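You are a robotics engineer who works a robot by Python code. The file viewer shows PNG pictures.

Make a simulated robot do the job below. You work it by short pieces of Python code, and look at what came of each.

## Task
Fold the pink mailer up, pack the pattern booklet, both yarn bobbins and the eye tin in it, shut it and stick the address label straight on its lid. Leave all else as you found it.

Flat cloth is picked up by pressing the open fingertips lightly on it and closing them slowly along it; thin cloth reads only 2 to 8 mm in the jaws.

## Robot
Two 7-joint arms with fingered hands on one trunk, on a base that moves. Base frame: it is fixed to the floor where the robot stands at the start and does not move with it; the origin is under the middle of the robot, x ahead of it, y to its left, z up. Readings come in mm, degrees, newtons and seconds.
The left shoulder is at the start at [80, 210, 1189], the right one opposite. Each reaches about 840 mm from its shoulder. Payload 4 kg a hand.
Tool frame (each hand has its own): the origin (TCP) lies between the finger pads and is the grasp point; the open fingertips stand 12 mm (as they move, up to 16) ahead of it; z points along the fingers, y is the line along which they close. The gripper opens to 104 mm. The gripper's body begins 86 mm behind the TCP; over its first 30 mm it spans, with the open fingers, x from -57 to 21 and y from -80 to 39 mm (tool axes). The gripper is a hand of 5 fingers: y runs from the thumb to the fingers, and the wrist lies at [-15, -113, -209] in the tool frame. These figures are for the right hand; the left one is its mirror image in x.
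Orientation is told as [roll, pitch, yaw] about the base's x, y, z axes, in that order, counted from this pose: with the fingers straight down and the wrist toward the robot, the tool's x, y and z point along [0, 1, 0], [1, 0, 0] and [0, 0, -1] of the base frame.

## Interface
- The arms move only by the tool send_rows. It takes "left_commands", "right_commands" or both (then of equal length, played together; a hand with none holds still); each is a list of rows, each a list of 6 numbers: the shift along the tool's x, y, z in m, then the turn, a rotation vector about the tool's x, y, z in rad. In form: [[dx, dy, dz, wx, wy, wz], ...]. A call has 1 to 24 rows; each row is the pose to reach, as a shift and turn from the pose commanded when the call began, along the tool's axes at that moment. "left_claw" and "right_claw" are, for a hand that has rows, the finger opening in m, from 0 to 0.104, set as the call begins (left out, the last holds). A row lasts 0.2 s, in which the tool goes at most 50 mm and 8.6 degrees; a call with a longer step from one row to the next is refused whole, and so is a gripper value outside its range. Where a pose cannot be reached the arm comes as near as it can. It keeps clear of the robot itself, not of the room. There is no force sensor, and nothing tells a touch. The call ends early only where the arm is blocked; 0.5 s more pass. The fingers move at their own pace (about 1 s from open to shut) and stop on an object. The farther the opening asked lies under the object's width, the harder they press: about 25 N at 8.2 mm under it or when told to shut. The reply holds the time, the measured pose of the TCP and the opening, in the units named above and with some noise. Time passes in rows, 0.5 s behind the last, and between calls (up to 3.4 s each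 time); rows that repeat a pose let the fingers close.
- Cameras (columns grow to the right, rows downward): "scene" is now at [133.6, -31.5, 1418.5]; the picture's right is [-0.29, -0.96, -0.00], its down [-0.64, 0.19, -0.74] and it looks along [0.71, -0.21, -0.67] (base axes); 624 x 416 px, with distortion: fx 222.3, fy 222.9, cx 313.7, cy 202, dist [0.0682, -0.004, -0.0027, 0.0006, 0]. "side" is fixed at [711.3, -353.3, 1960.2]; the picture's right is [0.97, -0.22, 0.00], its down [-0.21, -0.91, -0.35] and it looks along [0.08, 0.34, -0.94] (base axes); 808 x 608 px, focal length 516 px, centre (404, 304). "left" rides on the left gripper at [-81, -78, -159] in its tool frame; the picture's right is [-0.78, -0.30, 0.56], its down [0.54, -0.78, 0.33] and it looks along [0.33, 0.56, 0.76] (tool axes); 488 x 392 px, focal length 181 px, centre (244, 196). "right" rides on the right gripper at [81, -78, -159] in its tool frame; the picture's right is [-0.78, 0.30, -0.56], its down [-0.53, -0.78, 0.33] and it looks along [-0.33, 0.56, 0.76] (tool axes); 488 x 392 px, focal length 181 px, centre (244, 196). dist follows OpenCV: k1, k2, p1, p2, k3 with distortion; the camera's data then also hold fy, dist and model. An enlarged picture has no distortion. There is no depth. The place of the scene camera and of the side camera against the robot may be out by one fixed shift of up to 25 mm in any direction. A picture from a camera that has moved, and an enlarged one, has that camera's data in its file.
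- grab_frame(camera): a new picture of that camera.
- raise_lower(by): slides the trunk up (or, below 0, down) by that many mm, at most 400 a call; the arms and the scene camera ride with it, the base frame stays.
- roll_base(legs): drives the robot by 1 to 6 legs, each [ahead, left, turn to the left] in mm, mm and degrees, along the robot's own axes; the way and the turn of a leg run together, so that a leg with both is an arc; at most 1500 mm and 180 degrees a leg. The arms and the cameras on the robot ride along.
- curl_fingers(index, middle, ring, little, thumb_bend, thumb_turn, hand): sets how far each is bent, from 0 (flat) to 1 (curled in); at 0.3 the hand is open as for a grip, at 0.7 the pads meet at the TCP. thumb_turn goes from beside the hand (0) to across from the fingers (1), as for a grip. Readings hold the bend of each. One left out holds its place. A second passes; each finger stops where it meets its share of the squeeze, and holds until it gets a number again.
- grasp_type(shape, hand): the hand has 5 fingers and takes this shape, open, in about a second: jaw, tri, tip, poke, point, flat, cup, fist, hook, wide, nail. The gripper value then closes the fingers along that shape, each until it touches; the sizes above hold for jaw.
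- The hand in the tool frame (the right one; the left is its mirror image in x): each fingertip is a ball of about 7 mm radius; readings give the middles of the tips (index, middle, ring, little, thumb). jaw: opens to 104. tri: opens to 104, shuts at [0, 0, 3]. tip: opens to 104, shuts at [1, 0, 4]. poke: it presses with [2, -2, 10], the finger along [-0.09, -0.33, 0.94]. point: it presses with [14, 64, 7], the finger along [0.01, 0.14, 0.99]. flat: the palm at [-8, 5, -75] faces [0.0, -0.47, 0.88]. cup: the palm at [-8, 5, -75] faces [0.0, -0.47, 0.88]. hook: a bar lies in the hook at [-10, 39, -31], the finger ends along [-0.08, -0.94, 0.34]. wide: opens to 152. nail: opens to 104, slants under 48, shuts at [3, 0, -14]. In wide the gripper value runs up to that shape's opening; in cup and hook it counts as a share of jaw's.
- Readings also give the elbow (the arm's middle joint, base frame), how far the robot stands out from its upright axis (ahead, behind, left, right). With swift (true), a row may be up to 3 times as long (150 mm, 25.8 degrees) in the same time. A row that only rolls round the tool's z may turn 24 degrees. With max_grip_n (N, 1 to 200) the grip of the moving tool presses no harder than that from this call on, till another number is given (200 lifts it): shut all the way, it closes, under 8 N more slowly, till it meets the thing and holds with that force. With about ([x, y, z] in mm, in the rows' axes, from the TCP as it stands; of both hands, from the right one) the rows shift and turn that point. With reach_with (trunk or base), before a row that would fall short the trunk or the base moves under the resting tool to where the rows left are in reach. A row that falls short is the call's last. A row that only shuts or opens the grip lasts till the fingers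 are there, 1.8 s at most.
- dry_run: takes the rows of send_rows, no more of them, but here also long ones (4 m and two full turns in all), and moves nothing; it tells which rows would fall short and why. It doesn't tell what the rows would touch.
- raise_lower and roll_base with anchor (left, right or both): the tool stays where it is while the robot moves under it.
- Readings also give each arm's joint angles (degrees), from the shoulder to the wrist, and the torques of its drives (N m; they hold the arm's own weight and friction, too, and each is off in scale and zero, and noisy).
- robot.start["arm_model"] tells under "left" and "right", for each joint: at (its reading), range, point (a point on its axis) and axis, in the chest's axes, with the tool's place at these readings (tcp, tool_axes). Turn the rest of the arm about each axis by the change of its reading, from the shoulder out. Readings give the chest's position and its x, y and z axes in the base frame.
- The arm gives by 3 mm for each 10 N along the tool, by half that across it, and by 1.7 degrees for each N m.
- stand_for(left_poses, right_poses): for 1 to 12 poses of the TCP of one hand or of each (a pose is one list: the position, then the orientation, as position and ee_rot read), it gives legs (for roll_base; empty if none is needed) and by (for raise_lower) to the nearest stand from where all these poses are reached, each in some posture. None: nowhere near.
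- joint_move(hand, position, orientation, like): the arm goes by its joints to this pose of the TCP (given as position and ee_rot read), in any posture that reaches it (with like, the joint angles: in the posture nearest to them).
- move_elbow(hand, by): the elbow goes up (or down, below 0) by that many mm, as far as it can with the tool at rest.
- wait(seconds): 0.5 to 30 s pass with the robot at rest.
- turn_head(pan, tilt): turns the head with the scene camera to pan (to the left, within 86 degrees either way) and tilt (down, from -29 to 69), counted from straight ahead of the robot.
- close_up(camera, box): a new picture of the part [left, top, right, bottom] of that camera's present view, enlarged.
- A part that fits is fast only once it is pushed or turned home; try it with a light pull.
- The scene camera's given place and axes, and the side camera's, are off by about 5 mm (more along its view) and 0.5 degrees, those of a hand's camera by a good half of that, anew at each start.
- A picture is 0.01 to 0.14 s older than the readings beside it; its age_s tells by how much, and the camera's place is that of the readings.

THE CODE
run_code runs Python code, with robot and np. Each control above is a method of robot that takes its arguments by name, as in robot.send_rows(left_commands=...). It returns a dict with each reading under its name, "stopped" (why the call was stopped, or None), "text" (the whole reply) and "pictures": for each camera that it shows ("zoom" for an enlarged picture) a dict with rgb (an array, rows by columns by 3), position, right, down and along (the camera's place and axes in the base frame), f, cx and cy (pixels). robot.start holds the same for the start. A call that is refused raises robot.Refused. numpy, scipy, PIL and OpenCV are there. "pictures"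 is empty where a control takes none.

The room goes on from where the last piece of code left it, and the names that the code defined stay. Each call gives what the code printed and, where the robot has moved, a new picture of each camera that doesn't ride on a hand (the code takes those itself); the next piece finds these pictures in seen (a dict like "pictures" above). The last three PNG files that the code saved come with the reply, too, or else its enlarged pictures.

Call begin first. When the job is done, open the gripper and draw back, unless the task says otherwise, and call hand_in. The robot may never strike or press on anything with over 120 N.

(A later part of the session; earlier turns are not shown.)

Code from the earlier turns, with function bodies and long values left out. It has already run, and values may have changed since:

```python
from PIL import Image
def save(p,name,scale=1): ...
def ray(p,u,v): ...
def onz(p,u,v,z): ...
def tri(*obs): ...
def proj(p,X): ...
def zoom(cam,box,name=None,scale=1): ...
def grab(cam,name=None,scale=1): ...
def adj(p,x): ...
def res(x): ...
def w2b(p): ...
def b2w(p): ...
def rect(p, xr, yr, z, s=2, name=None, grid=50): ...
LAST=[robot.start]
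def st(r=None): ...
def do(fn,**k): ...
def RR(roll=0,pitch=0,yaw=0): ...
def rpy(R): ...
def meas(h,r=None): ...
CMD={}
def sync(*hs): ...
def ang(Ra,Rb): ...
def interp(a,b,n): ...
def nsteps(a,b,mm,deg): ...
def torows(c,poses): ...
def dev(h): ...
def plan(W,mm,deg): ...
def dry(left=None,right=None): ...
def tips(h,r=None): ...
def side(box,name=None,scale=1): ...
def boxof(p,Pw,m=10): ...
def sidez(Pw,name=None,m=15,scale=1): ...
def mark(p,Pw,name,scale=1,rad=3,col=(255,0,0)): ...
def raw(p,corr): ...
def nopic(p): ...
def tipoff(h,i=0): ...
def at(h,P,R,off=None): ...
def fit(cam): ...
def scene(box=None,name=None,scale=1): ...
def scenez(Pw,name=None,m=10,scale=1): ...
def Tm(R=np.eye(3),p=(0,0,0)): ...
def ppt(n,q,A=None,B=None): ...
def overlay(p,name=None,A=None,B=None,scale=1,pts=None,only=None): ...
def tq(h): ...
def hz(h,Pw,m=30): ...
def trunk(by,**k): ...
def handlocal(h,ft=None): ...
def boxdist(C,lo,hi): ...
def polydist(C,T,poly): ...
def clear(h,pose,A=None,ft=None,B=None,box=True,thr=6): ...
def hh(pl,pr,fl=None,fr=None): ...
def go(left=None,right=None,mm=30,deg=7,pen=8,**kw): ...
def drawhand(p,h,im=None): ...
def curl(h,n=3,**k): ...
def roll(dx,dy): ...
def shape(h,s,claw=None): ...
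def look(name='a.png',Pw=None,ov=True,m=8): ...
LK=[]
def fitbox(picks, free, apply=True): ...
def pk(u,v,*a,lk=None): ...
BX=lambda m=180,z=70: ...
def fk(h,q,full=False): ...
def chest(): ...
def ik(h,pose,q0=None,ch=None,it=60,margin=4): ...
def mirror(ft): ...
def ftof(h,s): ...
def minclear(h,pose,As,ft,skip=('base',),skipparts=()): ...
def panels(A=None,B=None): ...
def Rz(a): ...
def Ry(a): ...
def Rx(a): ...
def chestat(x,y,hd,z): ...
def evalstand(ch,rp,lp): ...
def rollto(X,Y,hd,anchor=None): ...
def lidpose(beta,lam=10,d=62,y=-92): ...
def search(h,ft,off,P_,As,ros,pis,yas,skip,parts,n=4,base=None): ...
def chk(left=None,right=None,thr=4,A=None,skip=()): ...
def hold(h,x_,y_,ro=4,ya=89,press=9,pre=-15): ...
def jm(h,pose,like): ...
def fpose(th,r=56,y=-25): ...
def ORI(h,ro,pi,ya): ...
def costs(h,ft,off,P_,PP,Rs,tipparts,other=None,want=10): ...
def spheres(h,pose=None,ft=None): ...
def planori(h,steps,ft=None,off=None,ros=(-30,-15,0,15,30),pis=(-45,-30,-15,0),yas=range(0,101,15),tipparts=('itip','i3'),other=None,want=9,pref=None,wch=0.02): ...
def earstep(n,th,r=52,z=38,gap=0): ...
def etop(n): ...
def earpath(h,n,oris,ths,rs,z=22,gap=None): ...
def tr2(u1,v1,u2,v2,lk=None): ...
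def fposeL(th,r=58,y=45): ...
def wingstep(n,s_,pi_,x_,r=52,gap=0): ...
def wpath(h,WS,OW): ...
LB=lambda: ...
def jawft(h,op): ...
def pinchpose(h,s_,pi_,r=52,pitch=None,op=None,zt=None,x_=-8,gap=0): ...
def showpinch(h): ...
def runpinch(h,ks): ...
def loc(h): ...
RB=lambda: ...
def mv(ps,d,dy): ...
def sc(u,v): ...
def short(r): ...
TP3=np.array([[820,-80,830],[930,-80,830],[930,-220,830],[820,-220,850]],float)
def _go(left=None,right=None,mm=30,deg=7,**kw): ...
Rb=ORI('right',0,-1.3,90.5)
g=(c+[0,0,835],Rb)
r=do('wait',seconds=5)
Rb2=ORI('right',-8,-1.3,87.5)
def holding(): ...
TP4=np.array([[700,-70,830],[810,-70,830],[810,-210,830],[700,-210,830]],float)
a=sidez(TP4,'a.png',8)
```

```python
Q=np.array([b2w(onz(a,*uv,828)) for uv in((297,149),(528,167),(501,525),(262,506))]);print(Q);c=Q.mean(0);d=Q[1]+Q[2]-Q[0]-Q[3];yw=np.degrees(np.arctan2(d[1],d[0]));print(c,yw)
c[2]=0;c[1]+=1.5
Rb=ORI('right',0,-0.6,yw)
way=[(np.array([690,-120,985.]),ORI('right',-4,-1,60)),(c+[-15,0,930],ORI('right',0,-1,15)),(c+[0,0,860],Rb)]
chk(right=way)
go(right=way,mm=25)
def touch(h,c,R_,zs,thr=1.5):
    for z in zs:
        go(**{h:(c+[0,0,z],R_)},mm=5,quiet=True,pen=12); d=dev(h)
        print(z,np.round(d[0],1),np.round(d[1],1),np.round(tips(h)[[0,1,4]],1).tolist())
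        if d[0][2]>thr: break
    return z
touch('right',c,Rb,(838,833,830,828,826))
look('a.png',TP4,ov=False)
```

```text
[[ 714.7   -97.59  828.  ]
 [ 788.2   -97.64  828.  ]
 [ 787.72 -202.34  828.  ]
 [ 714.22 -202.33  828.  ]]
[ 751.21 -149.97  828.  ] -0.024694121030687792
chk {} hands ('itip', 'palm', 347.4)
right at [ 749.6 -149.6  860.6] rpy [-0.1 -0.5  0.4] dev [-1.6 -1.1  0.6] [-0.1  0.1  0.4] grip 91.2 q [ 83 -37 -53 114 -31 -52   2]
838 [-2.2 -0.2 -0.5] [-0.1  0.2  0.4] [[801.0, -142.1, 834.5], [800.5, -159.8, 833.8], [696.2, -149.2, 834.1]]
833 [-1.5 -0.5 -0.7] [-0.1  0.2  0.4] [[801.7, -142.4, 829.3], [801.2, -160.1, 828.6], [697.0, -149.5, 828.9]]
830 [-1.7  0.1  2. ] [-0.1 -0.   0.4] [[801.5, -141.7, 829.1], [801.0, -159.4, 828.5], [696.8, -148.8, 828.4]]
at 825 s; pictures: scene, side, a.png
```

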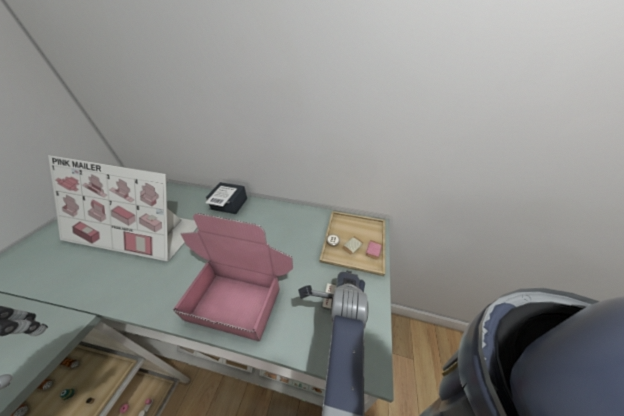

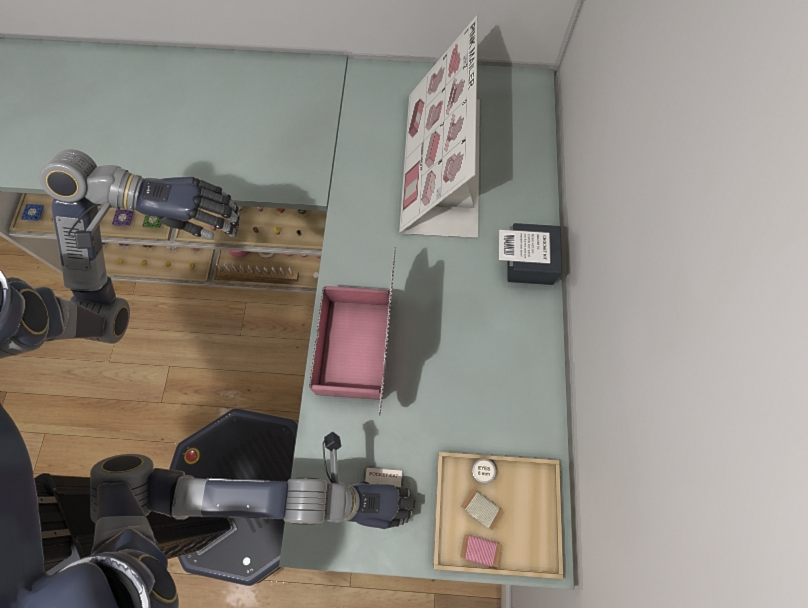

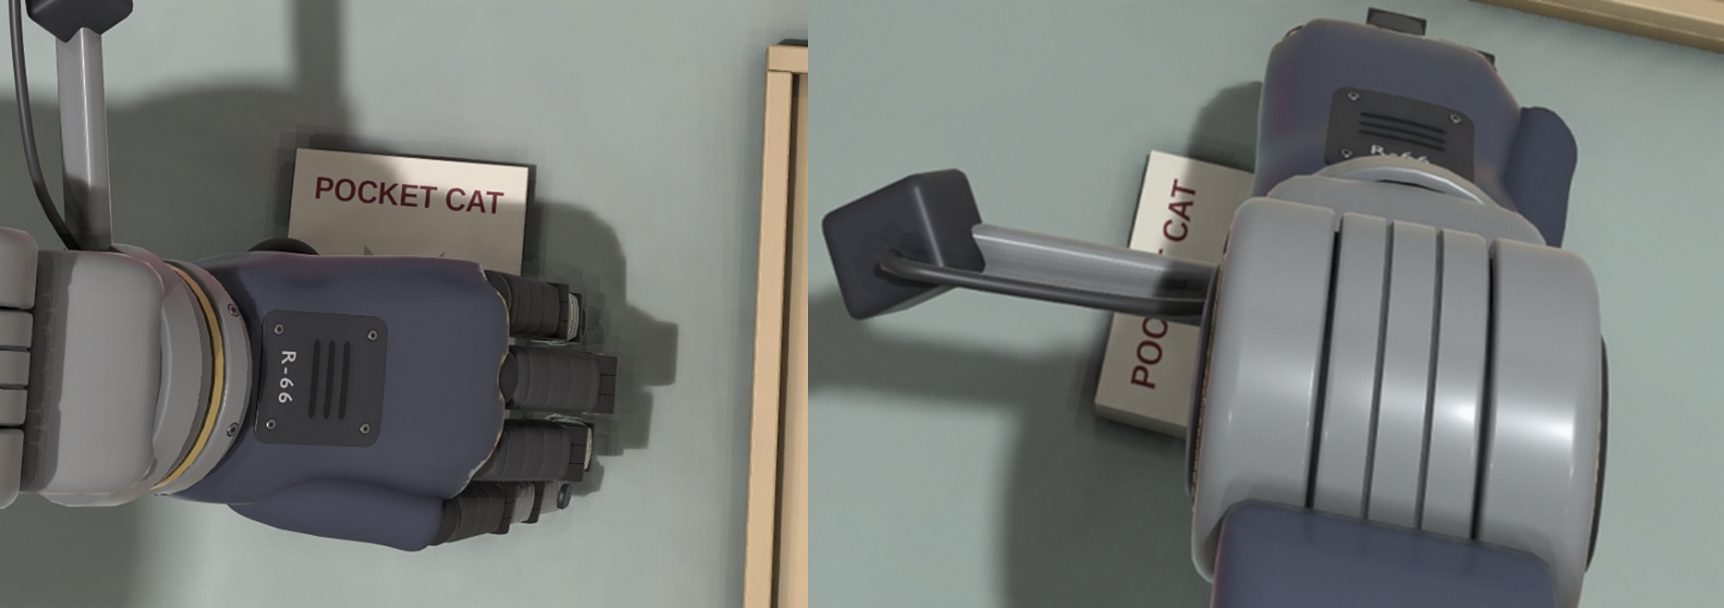

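```python
g=(c+[1,0,830.5],Rb)
r=go(right=[g]*7,right_claw=0.0,max_grip_n=10,pen=12); print(np.round(tips('right')[[0,1,2,4]],1))
r=go(right=[g]*3,pen=12); print(np.round(tips('right')[[0,1,2,4]],1))
r=go(right=(g[0]+[0,0,11],Rb),mm=3,pen=12); print(r['right_fingertips'])
def hpic(name='h.png',m=30):
    p0=meas('right')[0]; p=hz('right',np.array([p0+[50,50,0],p0+[-50,-50,0],p0+[50,-50,0],p0+[-50,50,0]]),m); Image.fromarray(p['rgb']).resize((976,784),Image.BICUBIC).save(name)
hpic('h.png',10)
p0=CMD['right'][0]
r=go(right=[(p0+[0,40,0],Rb),(p0+[0,-40,0],Rb),(p0+[-30,0,0],Rb),(p0+[30,0,0],Rb),(p0,Rb)],mm=25); print(r['right_fingertips'])
hpic('h2.png',10)
```

```text
right at [ 749.  -148.   831.9] rpy [-0.1 -0.5  0.4] dev [-3.2  0.5  1.4] [-0.1  0.1  0.4] grip 70.5 q [ 83 -37 -50 109 -30 -47   3]
[[ 789.2 -142.   828.7]
 [ 790.  -159.3  828.8]
 [ 787.6 -176.1  832.3]
 [ 704.6 -149.   828.4]]
right at [ 749.5 -148.   831.9] rpy [-0.1 -0.5  0.4] dev [-2.7  0.4  1.4] [-0.1  0.1  0.4] grip 68.5 q [ 83 -37 -50 109 -30 -47   3]
[[ 789.7 -142.1  828.7]
 [ 790.5 -159.3  828.8]
 [ 787.1 -175.4  831.1]
 [ 705.2 -149.   828.4]]
right at [ 751.2 -148.1  840.8] rpy [-0.1 -0.4  0.4] dev [-1.   0.3 -0.7] [-0.1  0.2  0.4] grip 68.5 q [ 83 -37 -52 111 -30 -49   3]
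[[5.7, 40.2, 3.5], [-11.6, 40.9, 3.5], [-27.6, 37.4, 1.2], [-42.9, 43.6, -11.8], [-0.1, -44.2, 3.0]]
right at [ 750.7 -150.3  840. ] rpy [-0.1 -0.5  0.4] dev [-1.5 -1.8 -1.5] [-0.1  0.1  0.4] grip 68.5 q [ 84 -38 -51 111 -30 -48   2]
[[5.7, 40.2, 3.5], [-11.6, 40.9, 3.5], [-28.3, 37.1, 0.6], [-42.9, 43.6, -11.8], [-0.1, -44.2, 3.0]]
at 831 s; pictures: scene, side, h.png, h2.png
```

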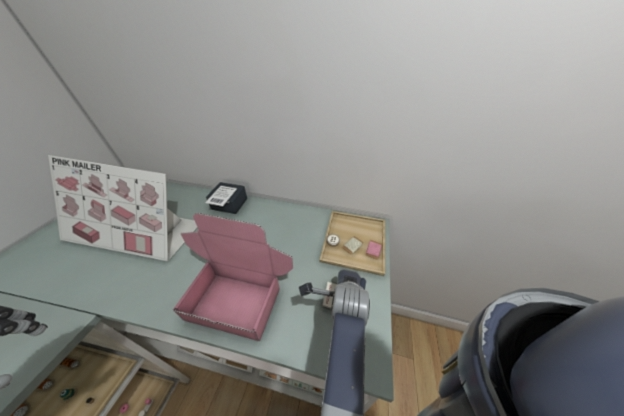

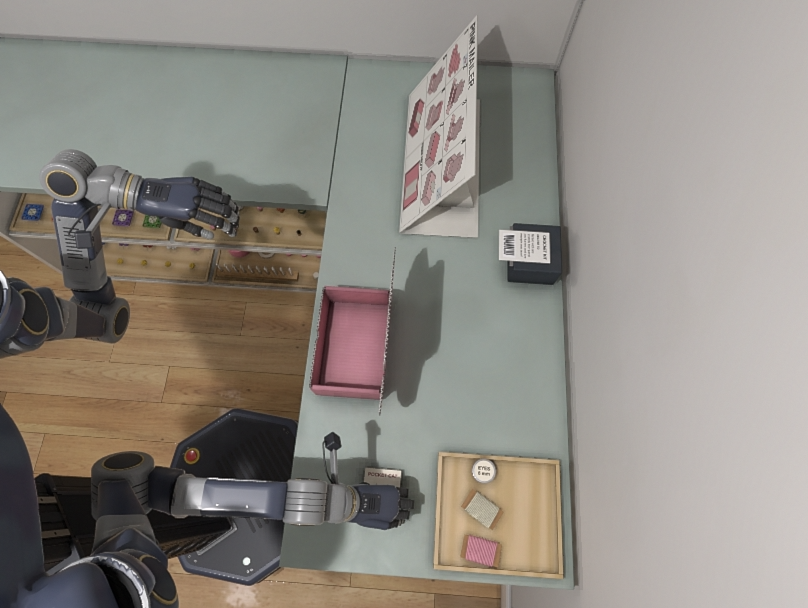

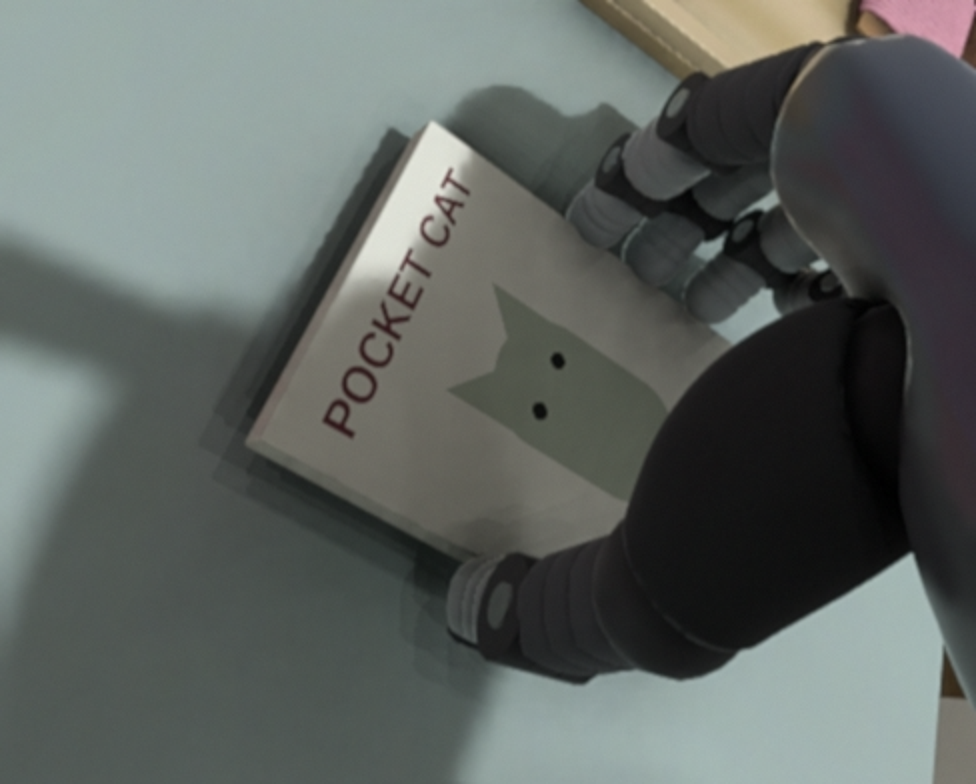

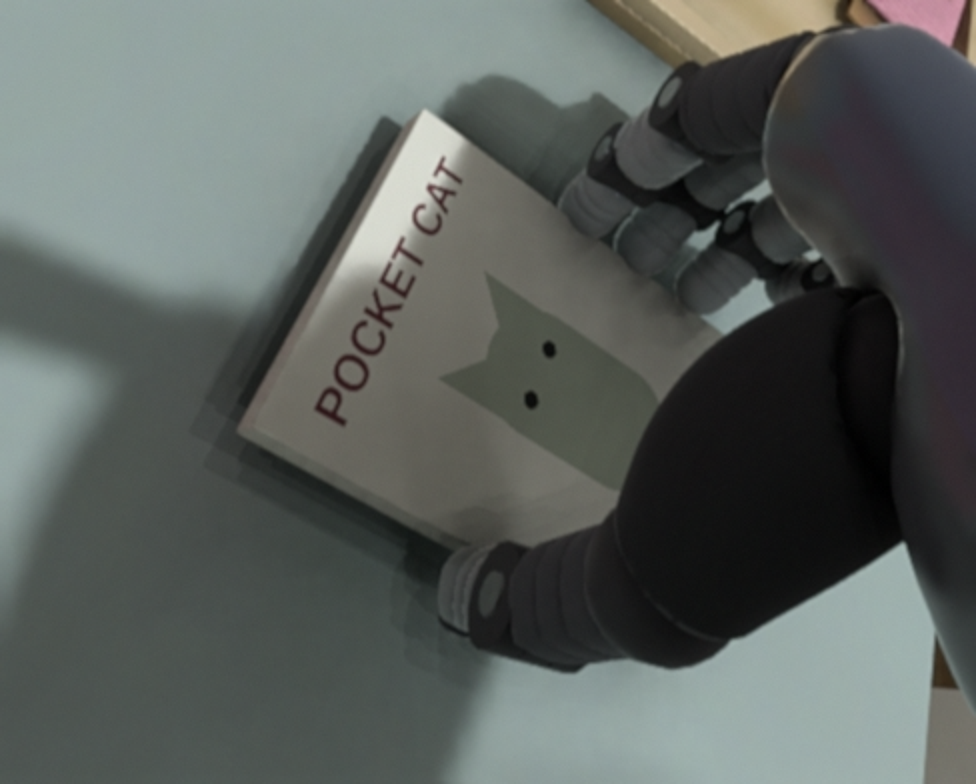

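```python
way=[(np.array([690,-90,841.]),Rb),(np.array([662,-25,841.]),Rb)]
way2=[(np.array([662,-25,918.]),Rb),(ppt('base',(2,-17,97)),Rb)]
chk(right=way+way2); dry(right=way+way2)
r=go(right=way,mm=15); print(holding()); assert holding()>80
r=go(right=way2,mm=18); print(holding()); assert holding()>80
hpic('h.png',40)
look('a.png',BX(30,120))
```

```text
chk {} hands ('itip', 'cam', 104.0)
every row is in reach
right fingertips at the last pose, as now bent (base frame): [[711.0, -63.0, 914.0], [706.0, -80.0, 914.0], [699.0, -95.0, 917.0], [700.0, -111.0, 930.0], [629.0, -45.0, 914.0]]
right at [660.9 -26.6 840.2] rpy [-0.2 -0.5  0.4] dev [-1.1 -1.6 -0.8] [-0.2  0.1  0.4] grip 68.5 q [ 74 -51 -63 102 -68 -45  39]
85.5
right at [659.5 142.7 918.1] rpy [-0.1 -0.4  0.4] dev [-2.2  0.5 -0.2] [-0.1  0.2  0.4] grip 68.2 q [ 97 -57 -99  76 -86 -66  55]
84.5
at 837 s; pictures: scene, side, h.png, a.png
```

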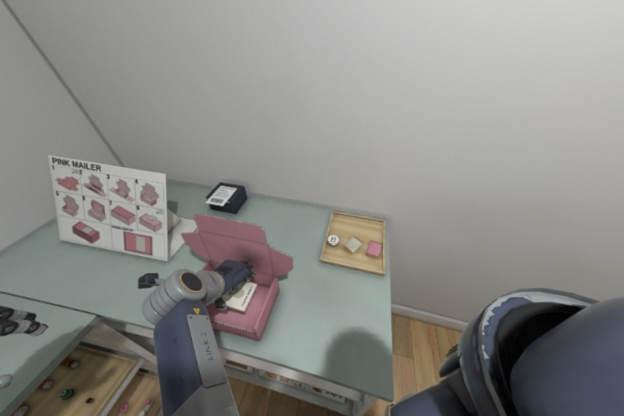

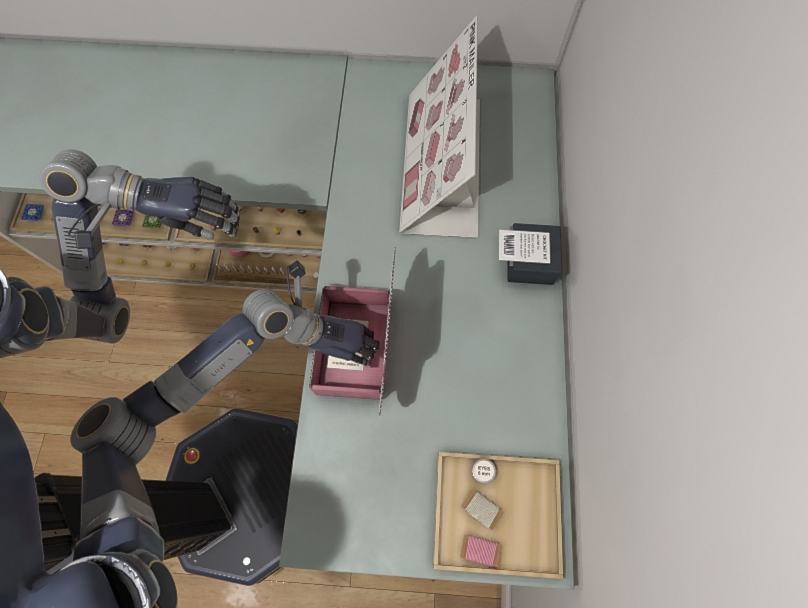

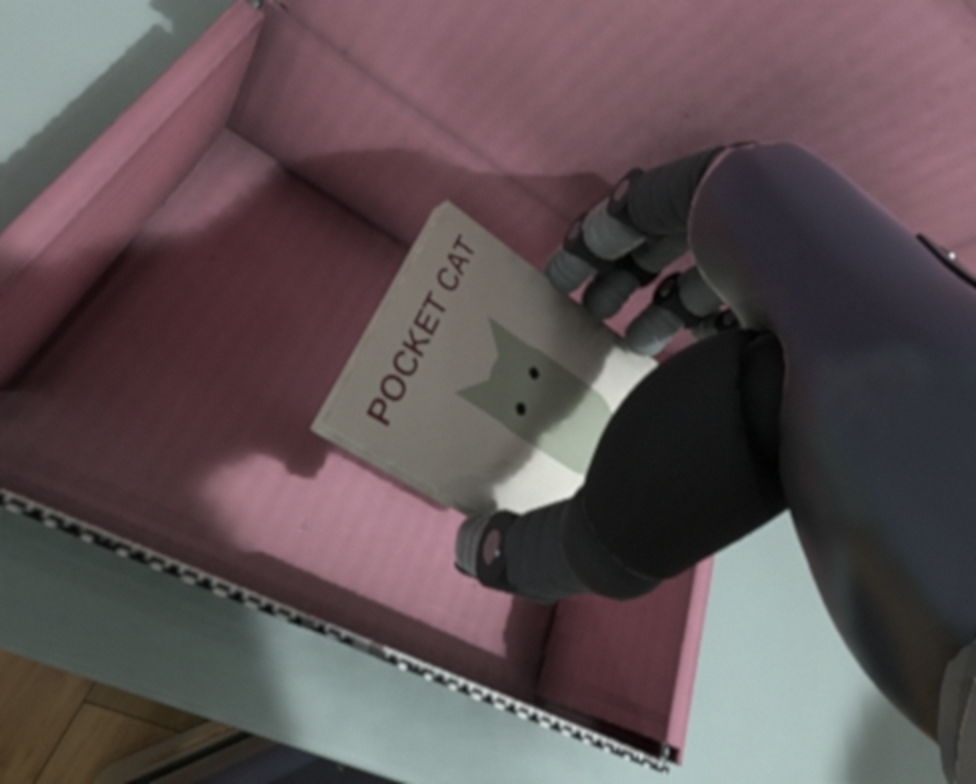

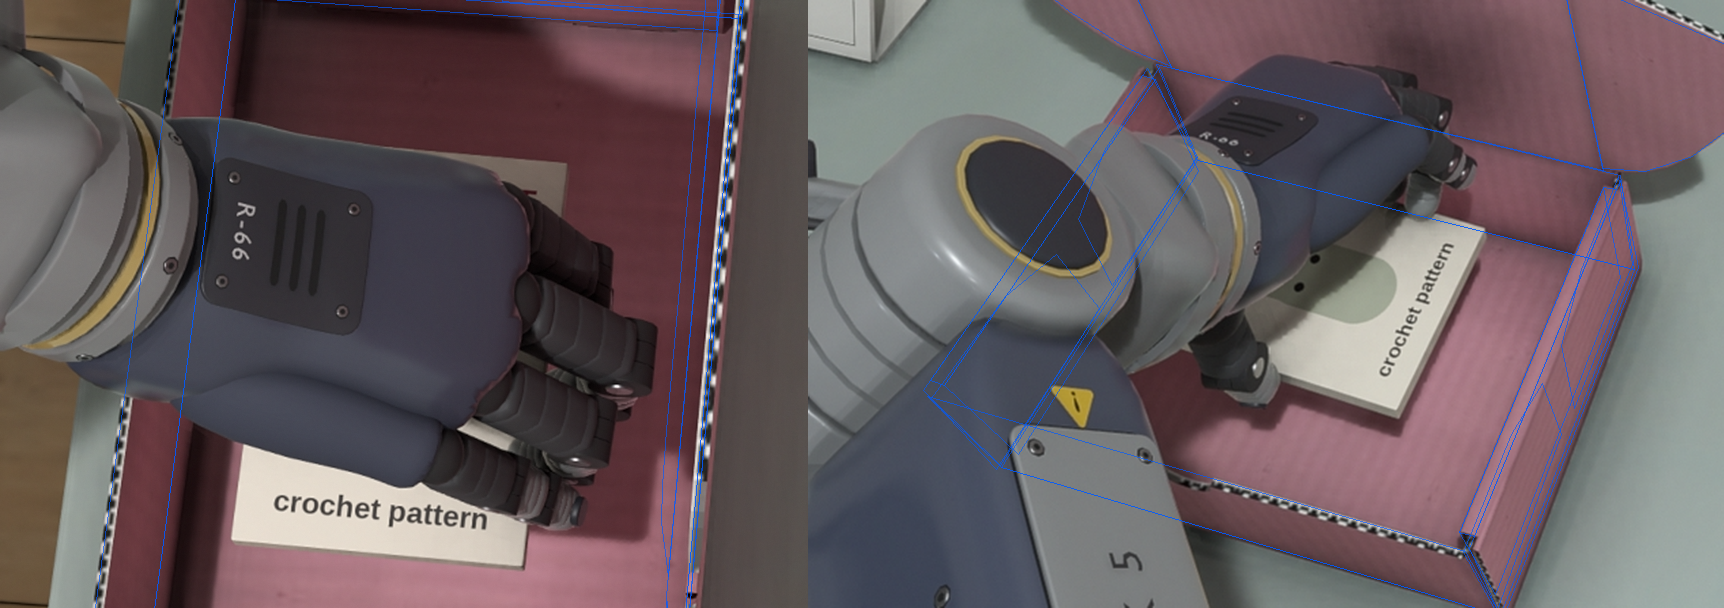

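```python
c=ppt('base',(4,-17,0));c[2]=0
dry(right=[(c+[0,0,833],Rb)])
go(right=(c+[0,0,845],Rb),mm=15); print(holding())
z=touch('right',c,Rb,(838,835,833),1.0)
r=go(right=[CMD['right']]*4,right_claw=0.086,pen=12)
go(right=(c+[0,0,925],Rb),mm=20,pen=12)
hpic('h.png',40)
```

```text
every row is in reach
right fingertips at the last pose, as now bent (base frame): [[713.0, -64.0, 829.0], [707.0, -79.0, 829.0], [697.0, -95.0, 833.0], [702.0, -112.0, 845.0], [630.0, -44.0, 829.0]]
right at [661.2 140.8 844.8] rpy [-0.1 -0.4  0.4] dev [-2.5 -1.4 -0.2] [-0.1  0.2  0.4] grip 68.2 q [ 99 -50 -97  67 -84 -60  64]
84.5
838 [-2.9 -1.3 -0.3] [-0.1  0.1  0.4] [[700.6, 146.8, 834.2], [700.2, 129.2, 834.9], [615.6, 140.8, 834.2]]
835 [-3.6 -0.5  2.3] [-0.1 -0.2  0.4] [[699.5, 147.8, 833.7], [699.4, 130.1, 834.7], [615.8, 140.4, 834.2]]
right at [661.4 140.8 834.3] rpy [-0.2 -0.5  0.3] dev [-2.3 -1.3 -0.7] [-0.2  0.1  0.3] grip 85.4 q [ 99 -50 -97  65 -85 -59  65]
right at [660.4 139.9 923.9] rpy [-0.2 -0.4  0.4] dev [-3.4 -2.3 -1.1] [-0.2  0.2  0.4] grip 85.4 q [ 97 -58 -99  77 -86 -66  54]
at 843 s; pictures: scene, side, h.png
```

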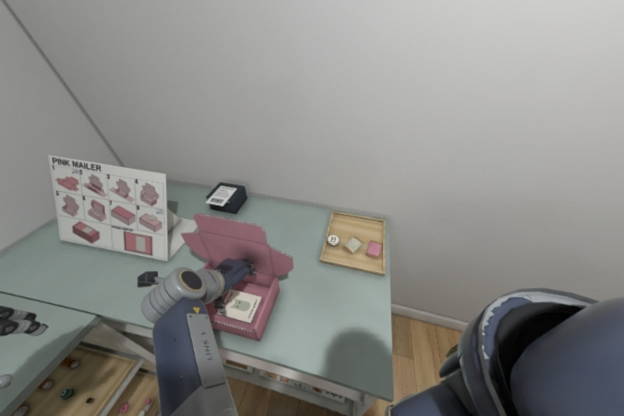

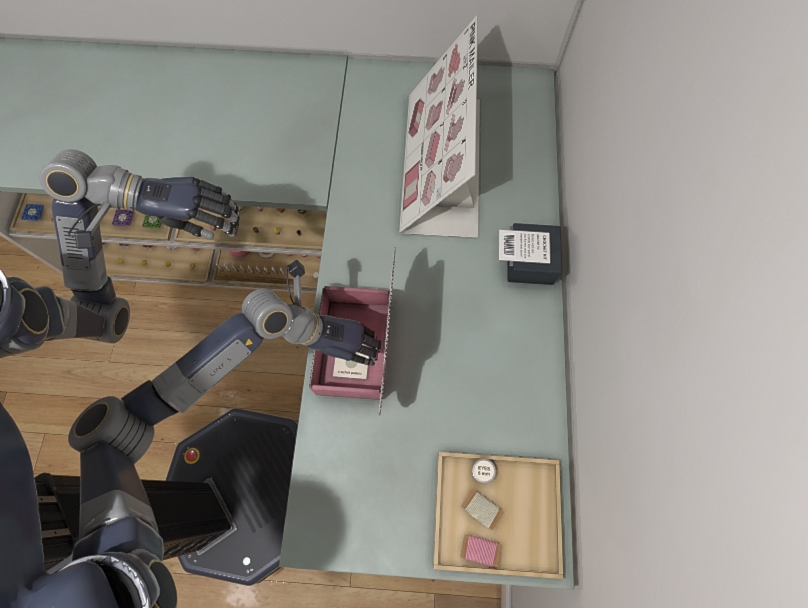

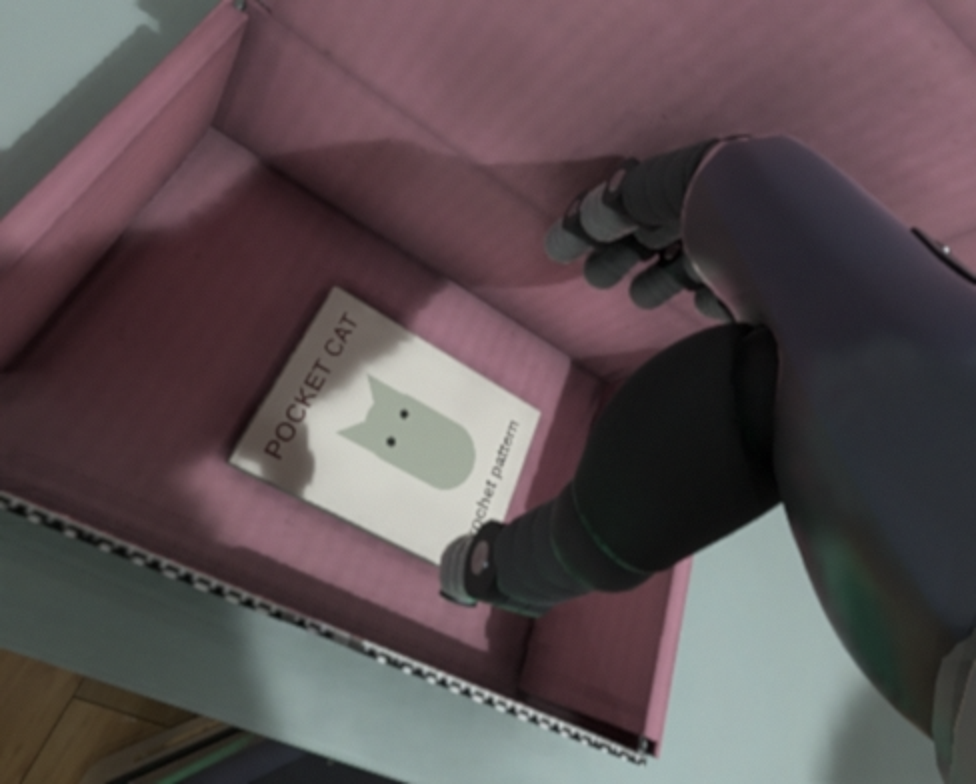

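```python
way=[(np.array([655,-40,930.]),Rb),(np.array([700,-110,935.]),Rb),(np.array([800,-150,930.]),ORI('right',0,-1,30))]
chk(right=way); go(right=way,mm=25,right_claw=0.06)
rollto(225,-150,36); do('wait',seconds=0.5); sync(); trunk(-40); sync(); st()
r=do('move_elbow',hand='right',by=60); print(r['right_joint angles'],b2w(r['right_elbow']))
```

```text
chk {} hands ('itip', 'cam', 107.3)
right at [ 801.  -150.9  929. ] rpy [ 0.  -1.  30.3] dev [ 1.  -0.9 -1. ] [ 0.  -0.   0.3] grip 60.6 q [ 63  -1 -41 118   8 -80 -13]
base [ 228.96 -150.33    0.  ] 36.1 None [array([-5.4,  3.2,  0.6]), array([-5.1,  0.5, -1. ])]
chest [176.6, -210.6, 1243.5] None [array([-1. , -0.4,  0.9]), array([-0.7, -0.7,  0.4])]
left W [ 394.6  291.5 1087.7] rot [-0.2, -30.1, -20.9] grip 45.3 q [70.6, 23.8, -24.5, 121.8, 80.5, -99.5, -36.4]
right W [ 740.4 -147.8  889.7] rot [0.0, -1.1, 10.8] grip 60.6 q [66.6, -1.4, -44.5, 117.7, 8.0, -79.6, -13.1]
base [175.1, -210.8, 19.1] W [ 229.08 -150.39] chest z 1243.5 stopped None t 850.9
[66.6, -1.4, -44.4, 117.6, 8.0, -79.5, -13.1] [ 392.33 -275.64  943.8 ]
at 851 s; pictures: scene, side
```

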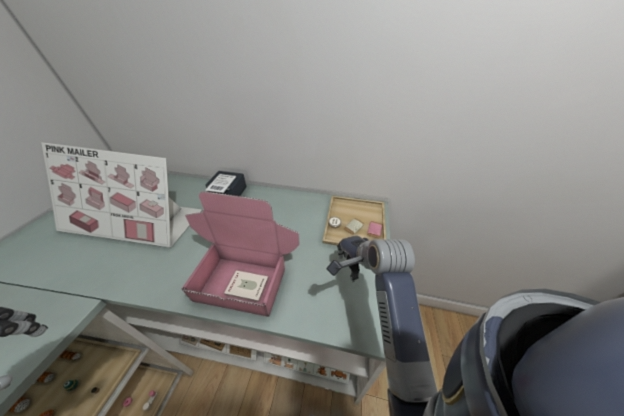

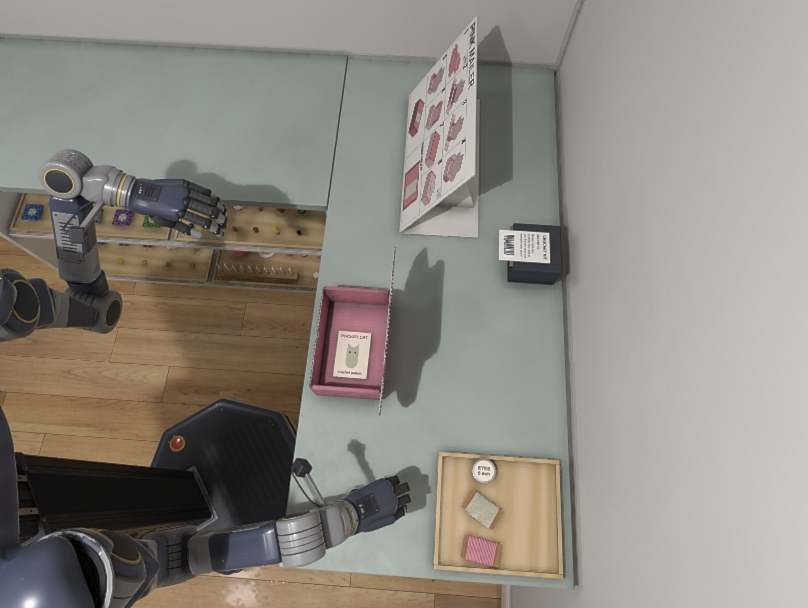

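```python
TP5=np.array([[900,-55,830],[1010,-55,830],[1010,-275,830],[900,-275,830]],float)
Rb=ORI('right',0,-1.2,58); c=np.array([955.4,-159.8,0])+Rb@np.array([1.5,0,0])*[1,1,0]
way=[(np.array([860,-160,915.]),ORI('right',0,-1,45)),(c+[0,0,880],Rb)]
chk(right=way); go(right=way,mm=25,right_claw=0.058)
go(right=(c+[0,0,852],Rb),mm=10); print(np.round(tips('right'),1))
z=touch('right',c,Rb,(843,839,837,835,833),1.2)
look('a.png',TP5,ov=False); hpic('h.png',10)
```

```text
chk {} hands ('itip', 'cam', 430.1)
right at [ 955.4 -158.6  877.1] rpy [ 0.  -1.2 58. ] dev [ 1.3  0.4 -2.9] [-0.  0.  0.] grip 58.3 q [ 51  47 -33  56  52 -71 -49]
right at [ 952.9 -159.   850.3] rpy [ 0.  -1.2 58. ] dev [-1.2 -0.  -1.7] [ 0.  0. -0.] grip 58.3 q [ 51  46 -35  53  53 -67 -51]
[[ 966.7 -125.3  846.4]
 [ 981.3 -134.4  846.9]
 [ 996.  -142.2  850.5]
 [1009.9 -149.   862.6]
 [ 934.  -189.6  846.8]]
843 [ 0.2 -0.5 -1.3] [ 0.1 -0.2 -0. ] [[968.1, -125.8, 837.9], [982.7, -134.9, 838.4], [935.4, -190.1, 838.1]]
839 [0.2 0.6 1.8] [-0.1  0.1 -0. ] [[968.1, -124.7, 836.8], [982.7, -133.8, 837.3], [935.4, -188.9, 837.4]]
at 857 s; pictures: scene, side, a.png, h.png
```

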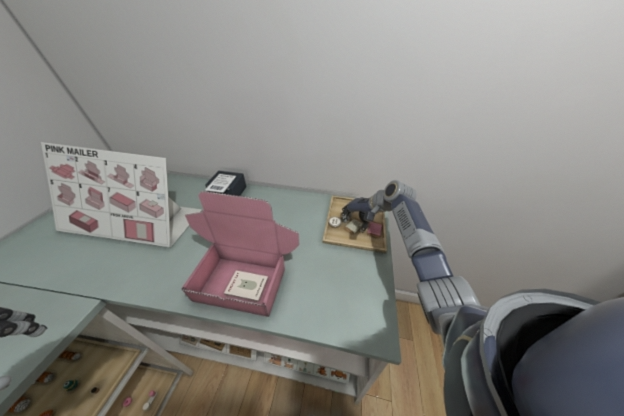

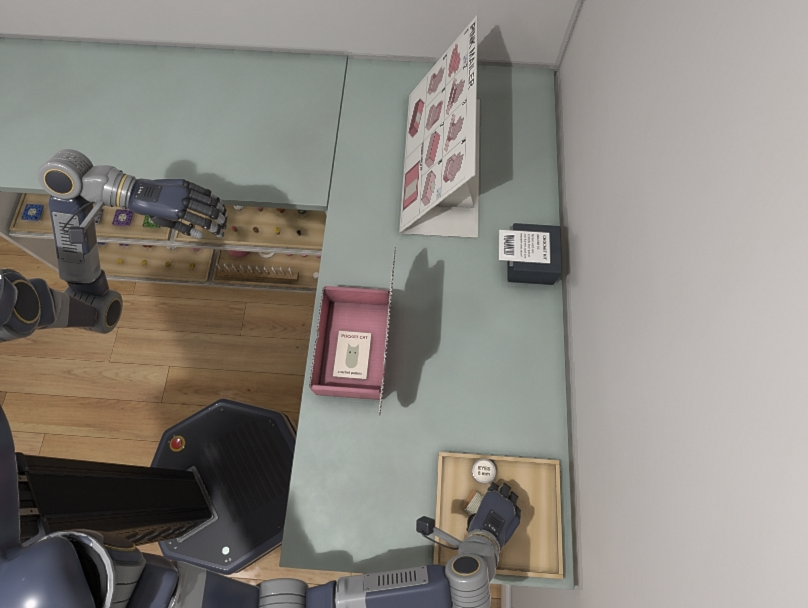

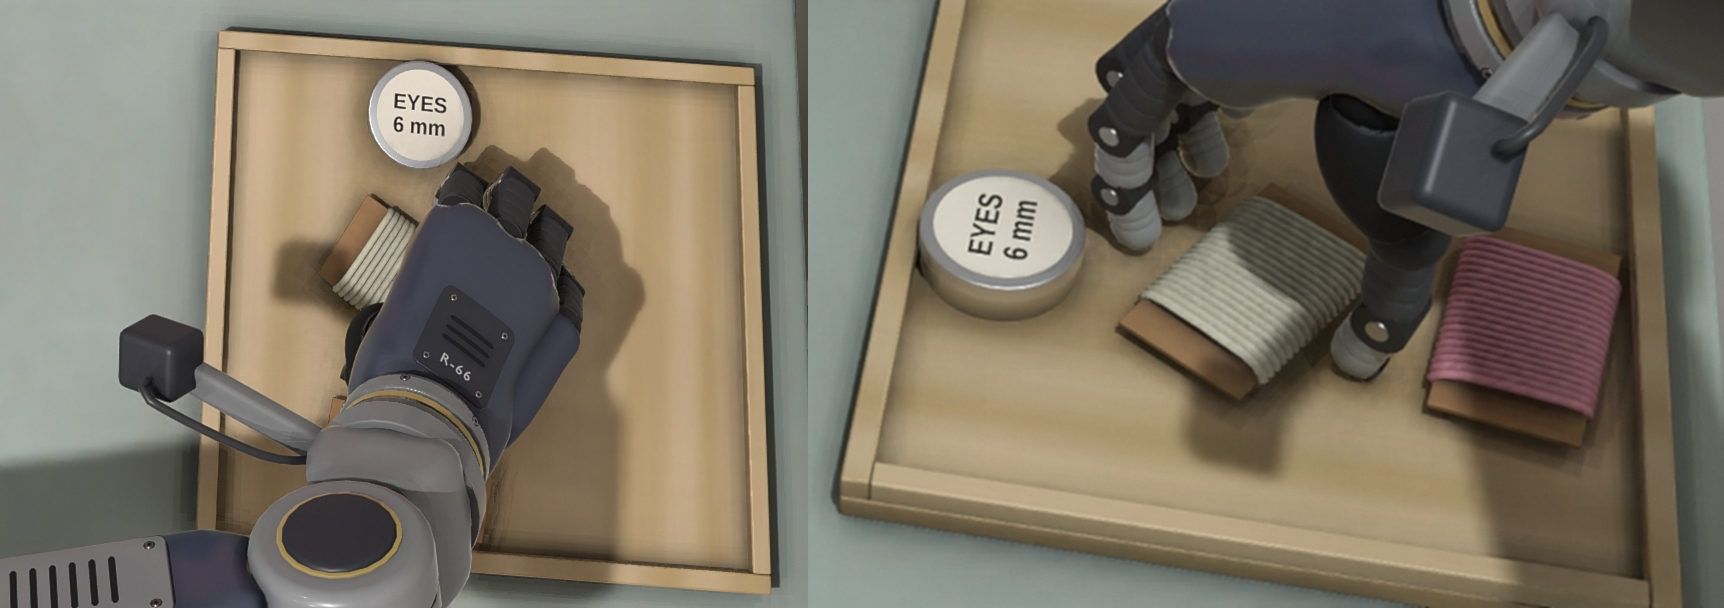

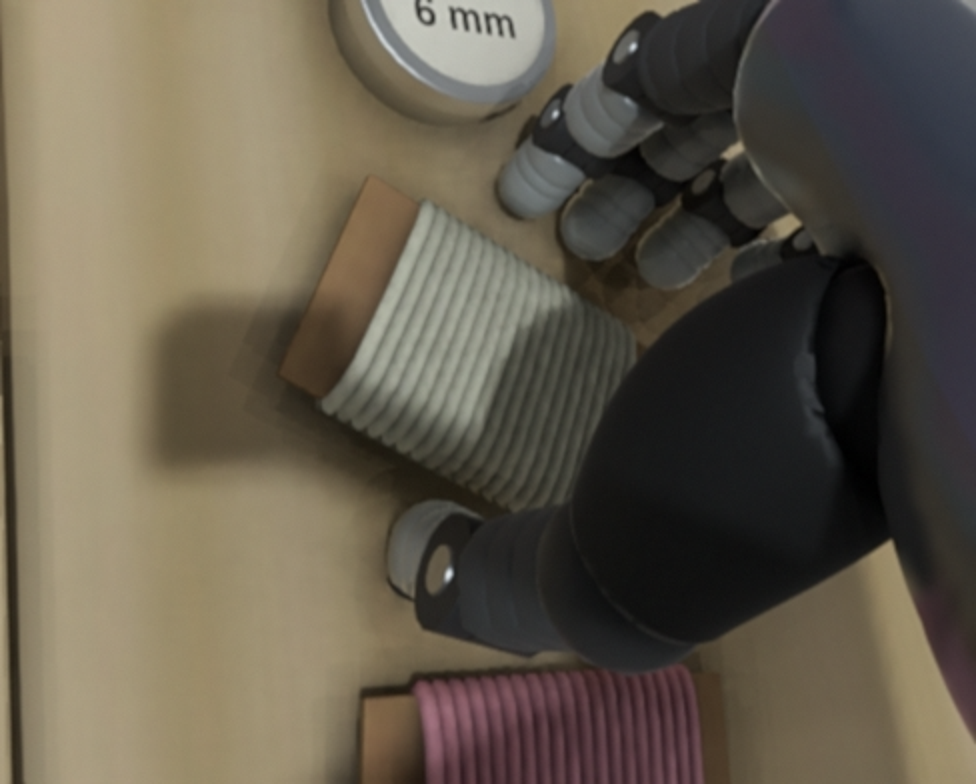

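```python
z=touch('right',c,Rb,(837,),1.2)
g=CMD['right']
r=go(right=[g]*7,right_claw=0.0,max_grip_n=8,pen=12); print(np.round(tips('right')[[0,1,2,4]],1))
r=go(right=[g]*2,pen=12)
r=go(right=(g[0]+[0,0,22],Rb),mm=4,pen=12); print(r['right_fingertips'])
p0=CMD['right'][0]
r=go(right=[(p0+[30,0,0],Rb),(p0+[-30,0,0],Rb),(p0,Rb)],mm=25); print(r['right_fingertips'])
look('a.png',TP5,ov=False); hpic('h.png',10)
```

```text
837 [-0.1  1.   3.6] [-0.2  0.  -0. ] [[967.8, -124.3, 836.5], [982.4, -133.4, 837.0], [935.1, -188.5, 837.3]]
right at [ 954.4 -158.6  840.5] rpy [ 0. -1. 58.] dev [0.2 0.4 3.5] [-0.2  0.1 -0. ] grip 36.5 q [ 50  46 -35  51  53 -66 -52]
[[ 959.7 -138.3  836.9]
 [ 974.5 -146.9  837.8]
 [ 988.2 -157.   841.1]
 [ 935.4 -189.3  837.6]]
right at [ 954.3 -158.5  840.4] rpy [-0.  -0.9 58. ] dev [0.2 0.5 3.4] [-0.3  0.2 -0. ] grip 36.5 q [ 50  46 -35  51  53 -66 -52]
right at [ 955.8 -158.6  857.8] rpy [-0.1 -1.2 58. ] dev [ 1.7  0.4 -1.2] [-0.1 -0.1 -0. ] grip 36.1 q [ 51  47 -34  54  53 -68 -50]
[[6.2, 20.0, 3.9], [-11.4, 20.2, 3.7], [-27.6, 20.0, 0.0], [-42.2, 15.7, -12.2], [-0.2, -36.1, 2.3]]
right at [ 953.7 -159.3  858. ] rpy [ 0.  -1.2 58. ] dev [-0.5 -0.3 -1. ] [ 0.  0. -0.] grip 36.1 q [ 50  46 -33  54  52 -69 -50]
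[[6.2, 20.0, 3.9], [-11.4, 20.2, 3.7], [-27.6, 20.0, 0.0], [-42.2, 15.7, -12.2], [-0.2, -36.1, 2.3]]
at 864 s; pictures: scene, side, a.png, h.png
```

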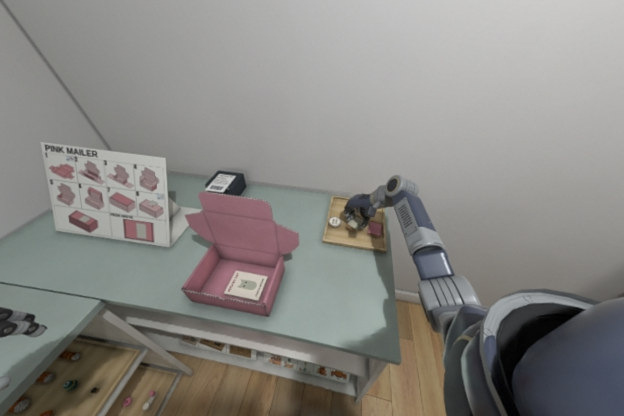

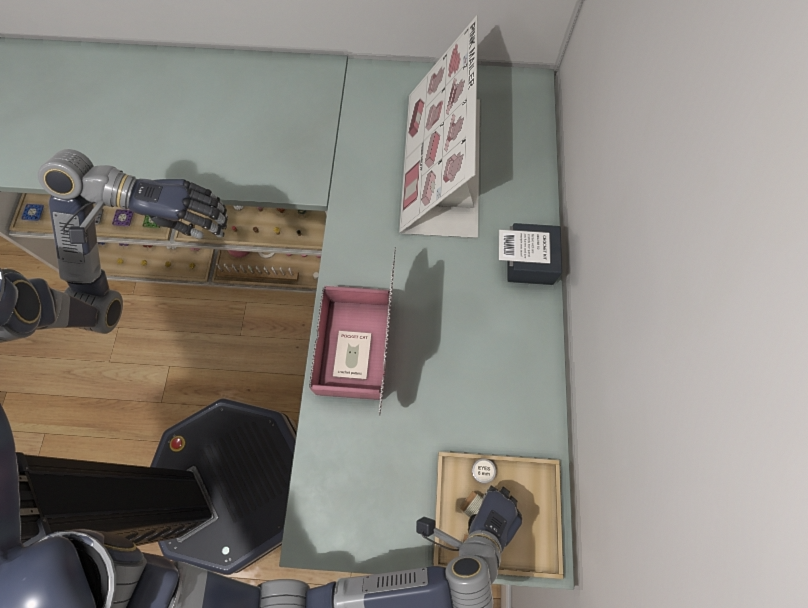

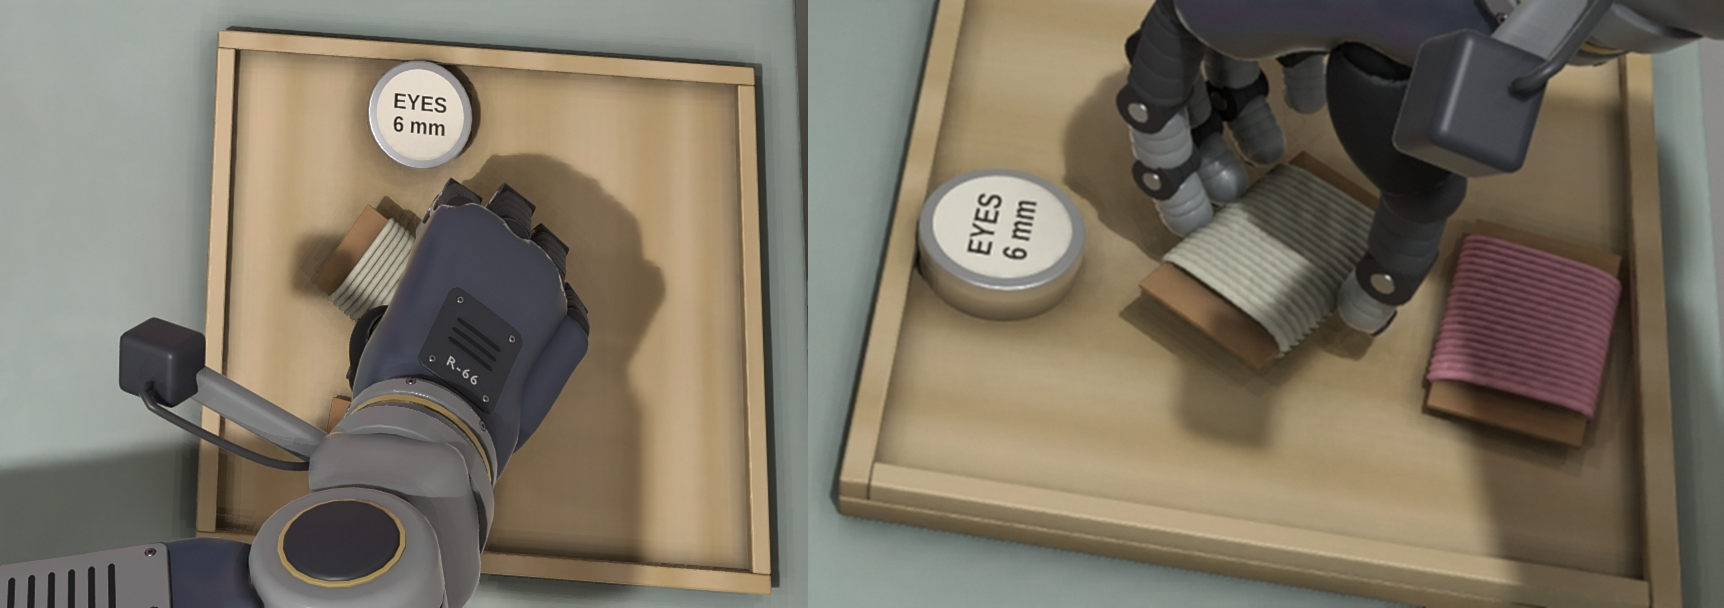

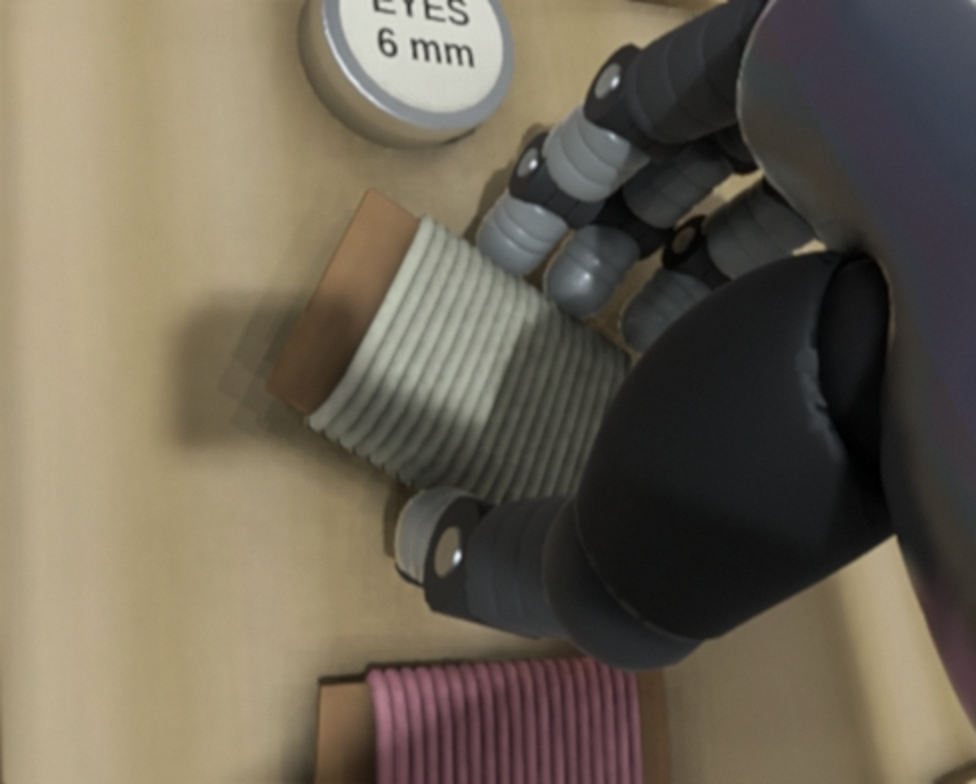

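```python
R9=ORI('right',0,-1.2,90)
tgt=np.array([657.5,140.3-25+8,0])+[-1.5,0,0]
way=[(np.array([860,-160,868.]),ORI('right',0,-1.2,70)),(np.array([740,-130,862.]),R9),(np.array([665,-60,862.]),R9),(np.array([658,-15,862.]),R9)]
way2=[(np.array([658,-15,918.]),R9),(tgt+[0,0,918],R9)]
chk(right=way+way2); print(clear('right',(tgt+[0,0,842],R9),thr=8))
r=go(right=way,mm=18); print(holding()); assert holding()>50
r=go(right=way2,mm=18); print(holding()); assert holding()>50
go(right=(tgt+[0,0,858],R9),mm=15)
look('a.png',BX(30,100)); hpic('h.png',20)
```

```text
chk {} hands ('itip', 'cam', 261.0)
[]
right at [658.7 -16.1 862.4] rpy [ 0.1 -1.3 89.8] dev [ 0.7 -1.1  0.4] [ 0.1  0.1 -0.2] grip 36.1 q [ 56  12 -55 104  40 -85 -48]
56.1
right at [658.7 122.8 918.1] rpy [ 0.1 -1.2 89.9] dev [ 2.7 -0.5  0.1] [ 0.   0.1 -0.1] grip 36.4 q [ 24  37 -52  90  44 -76 -19]
55.7
right at [656.3 124.1 856.9] rpy [ 0.2 -1.2 90. ] dev [ 0.3  0.8 -1.1] [-0.   0.2  0. ] grip 34.9 q [ 25  31 -54  85  41 -68 -25]
at 874 s; pictures: scene, side, a.png, h.png
```

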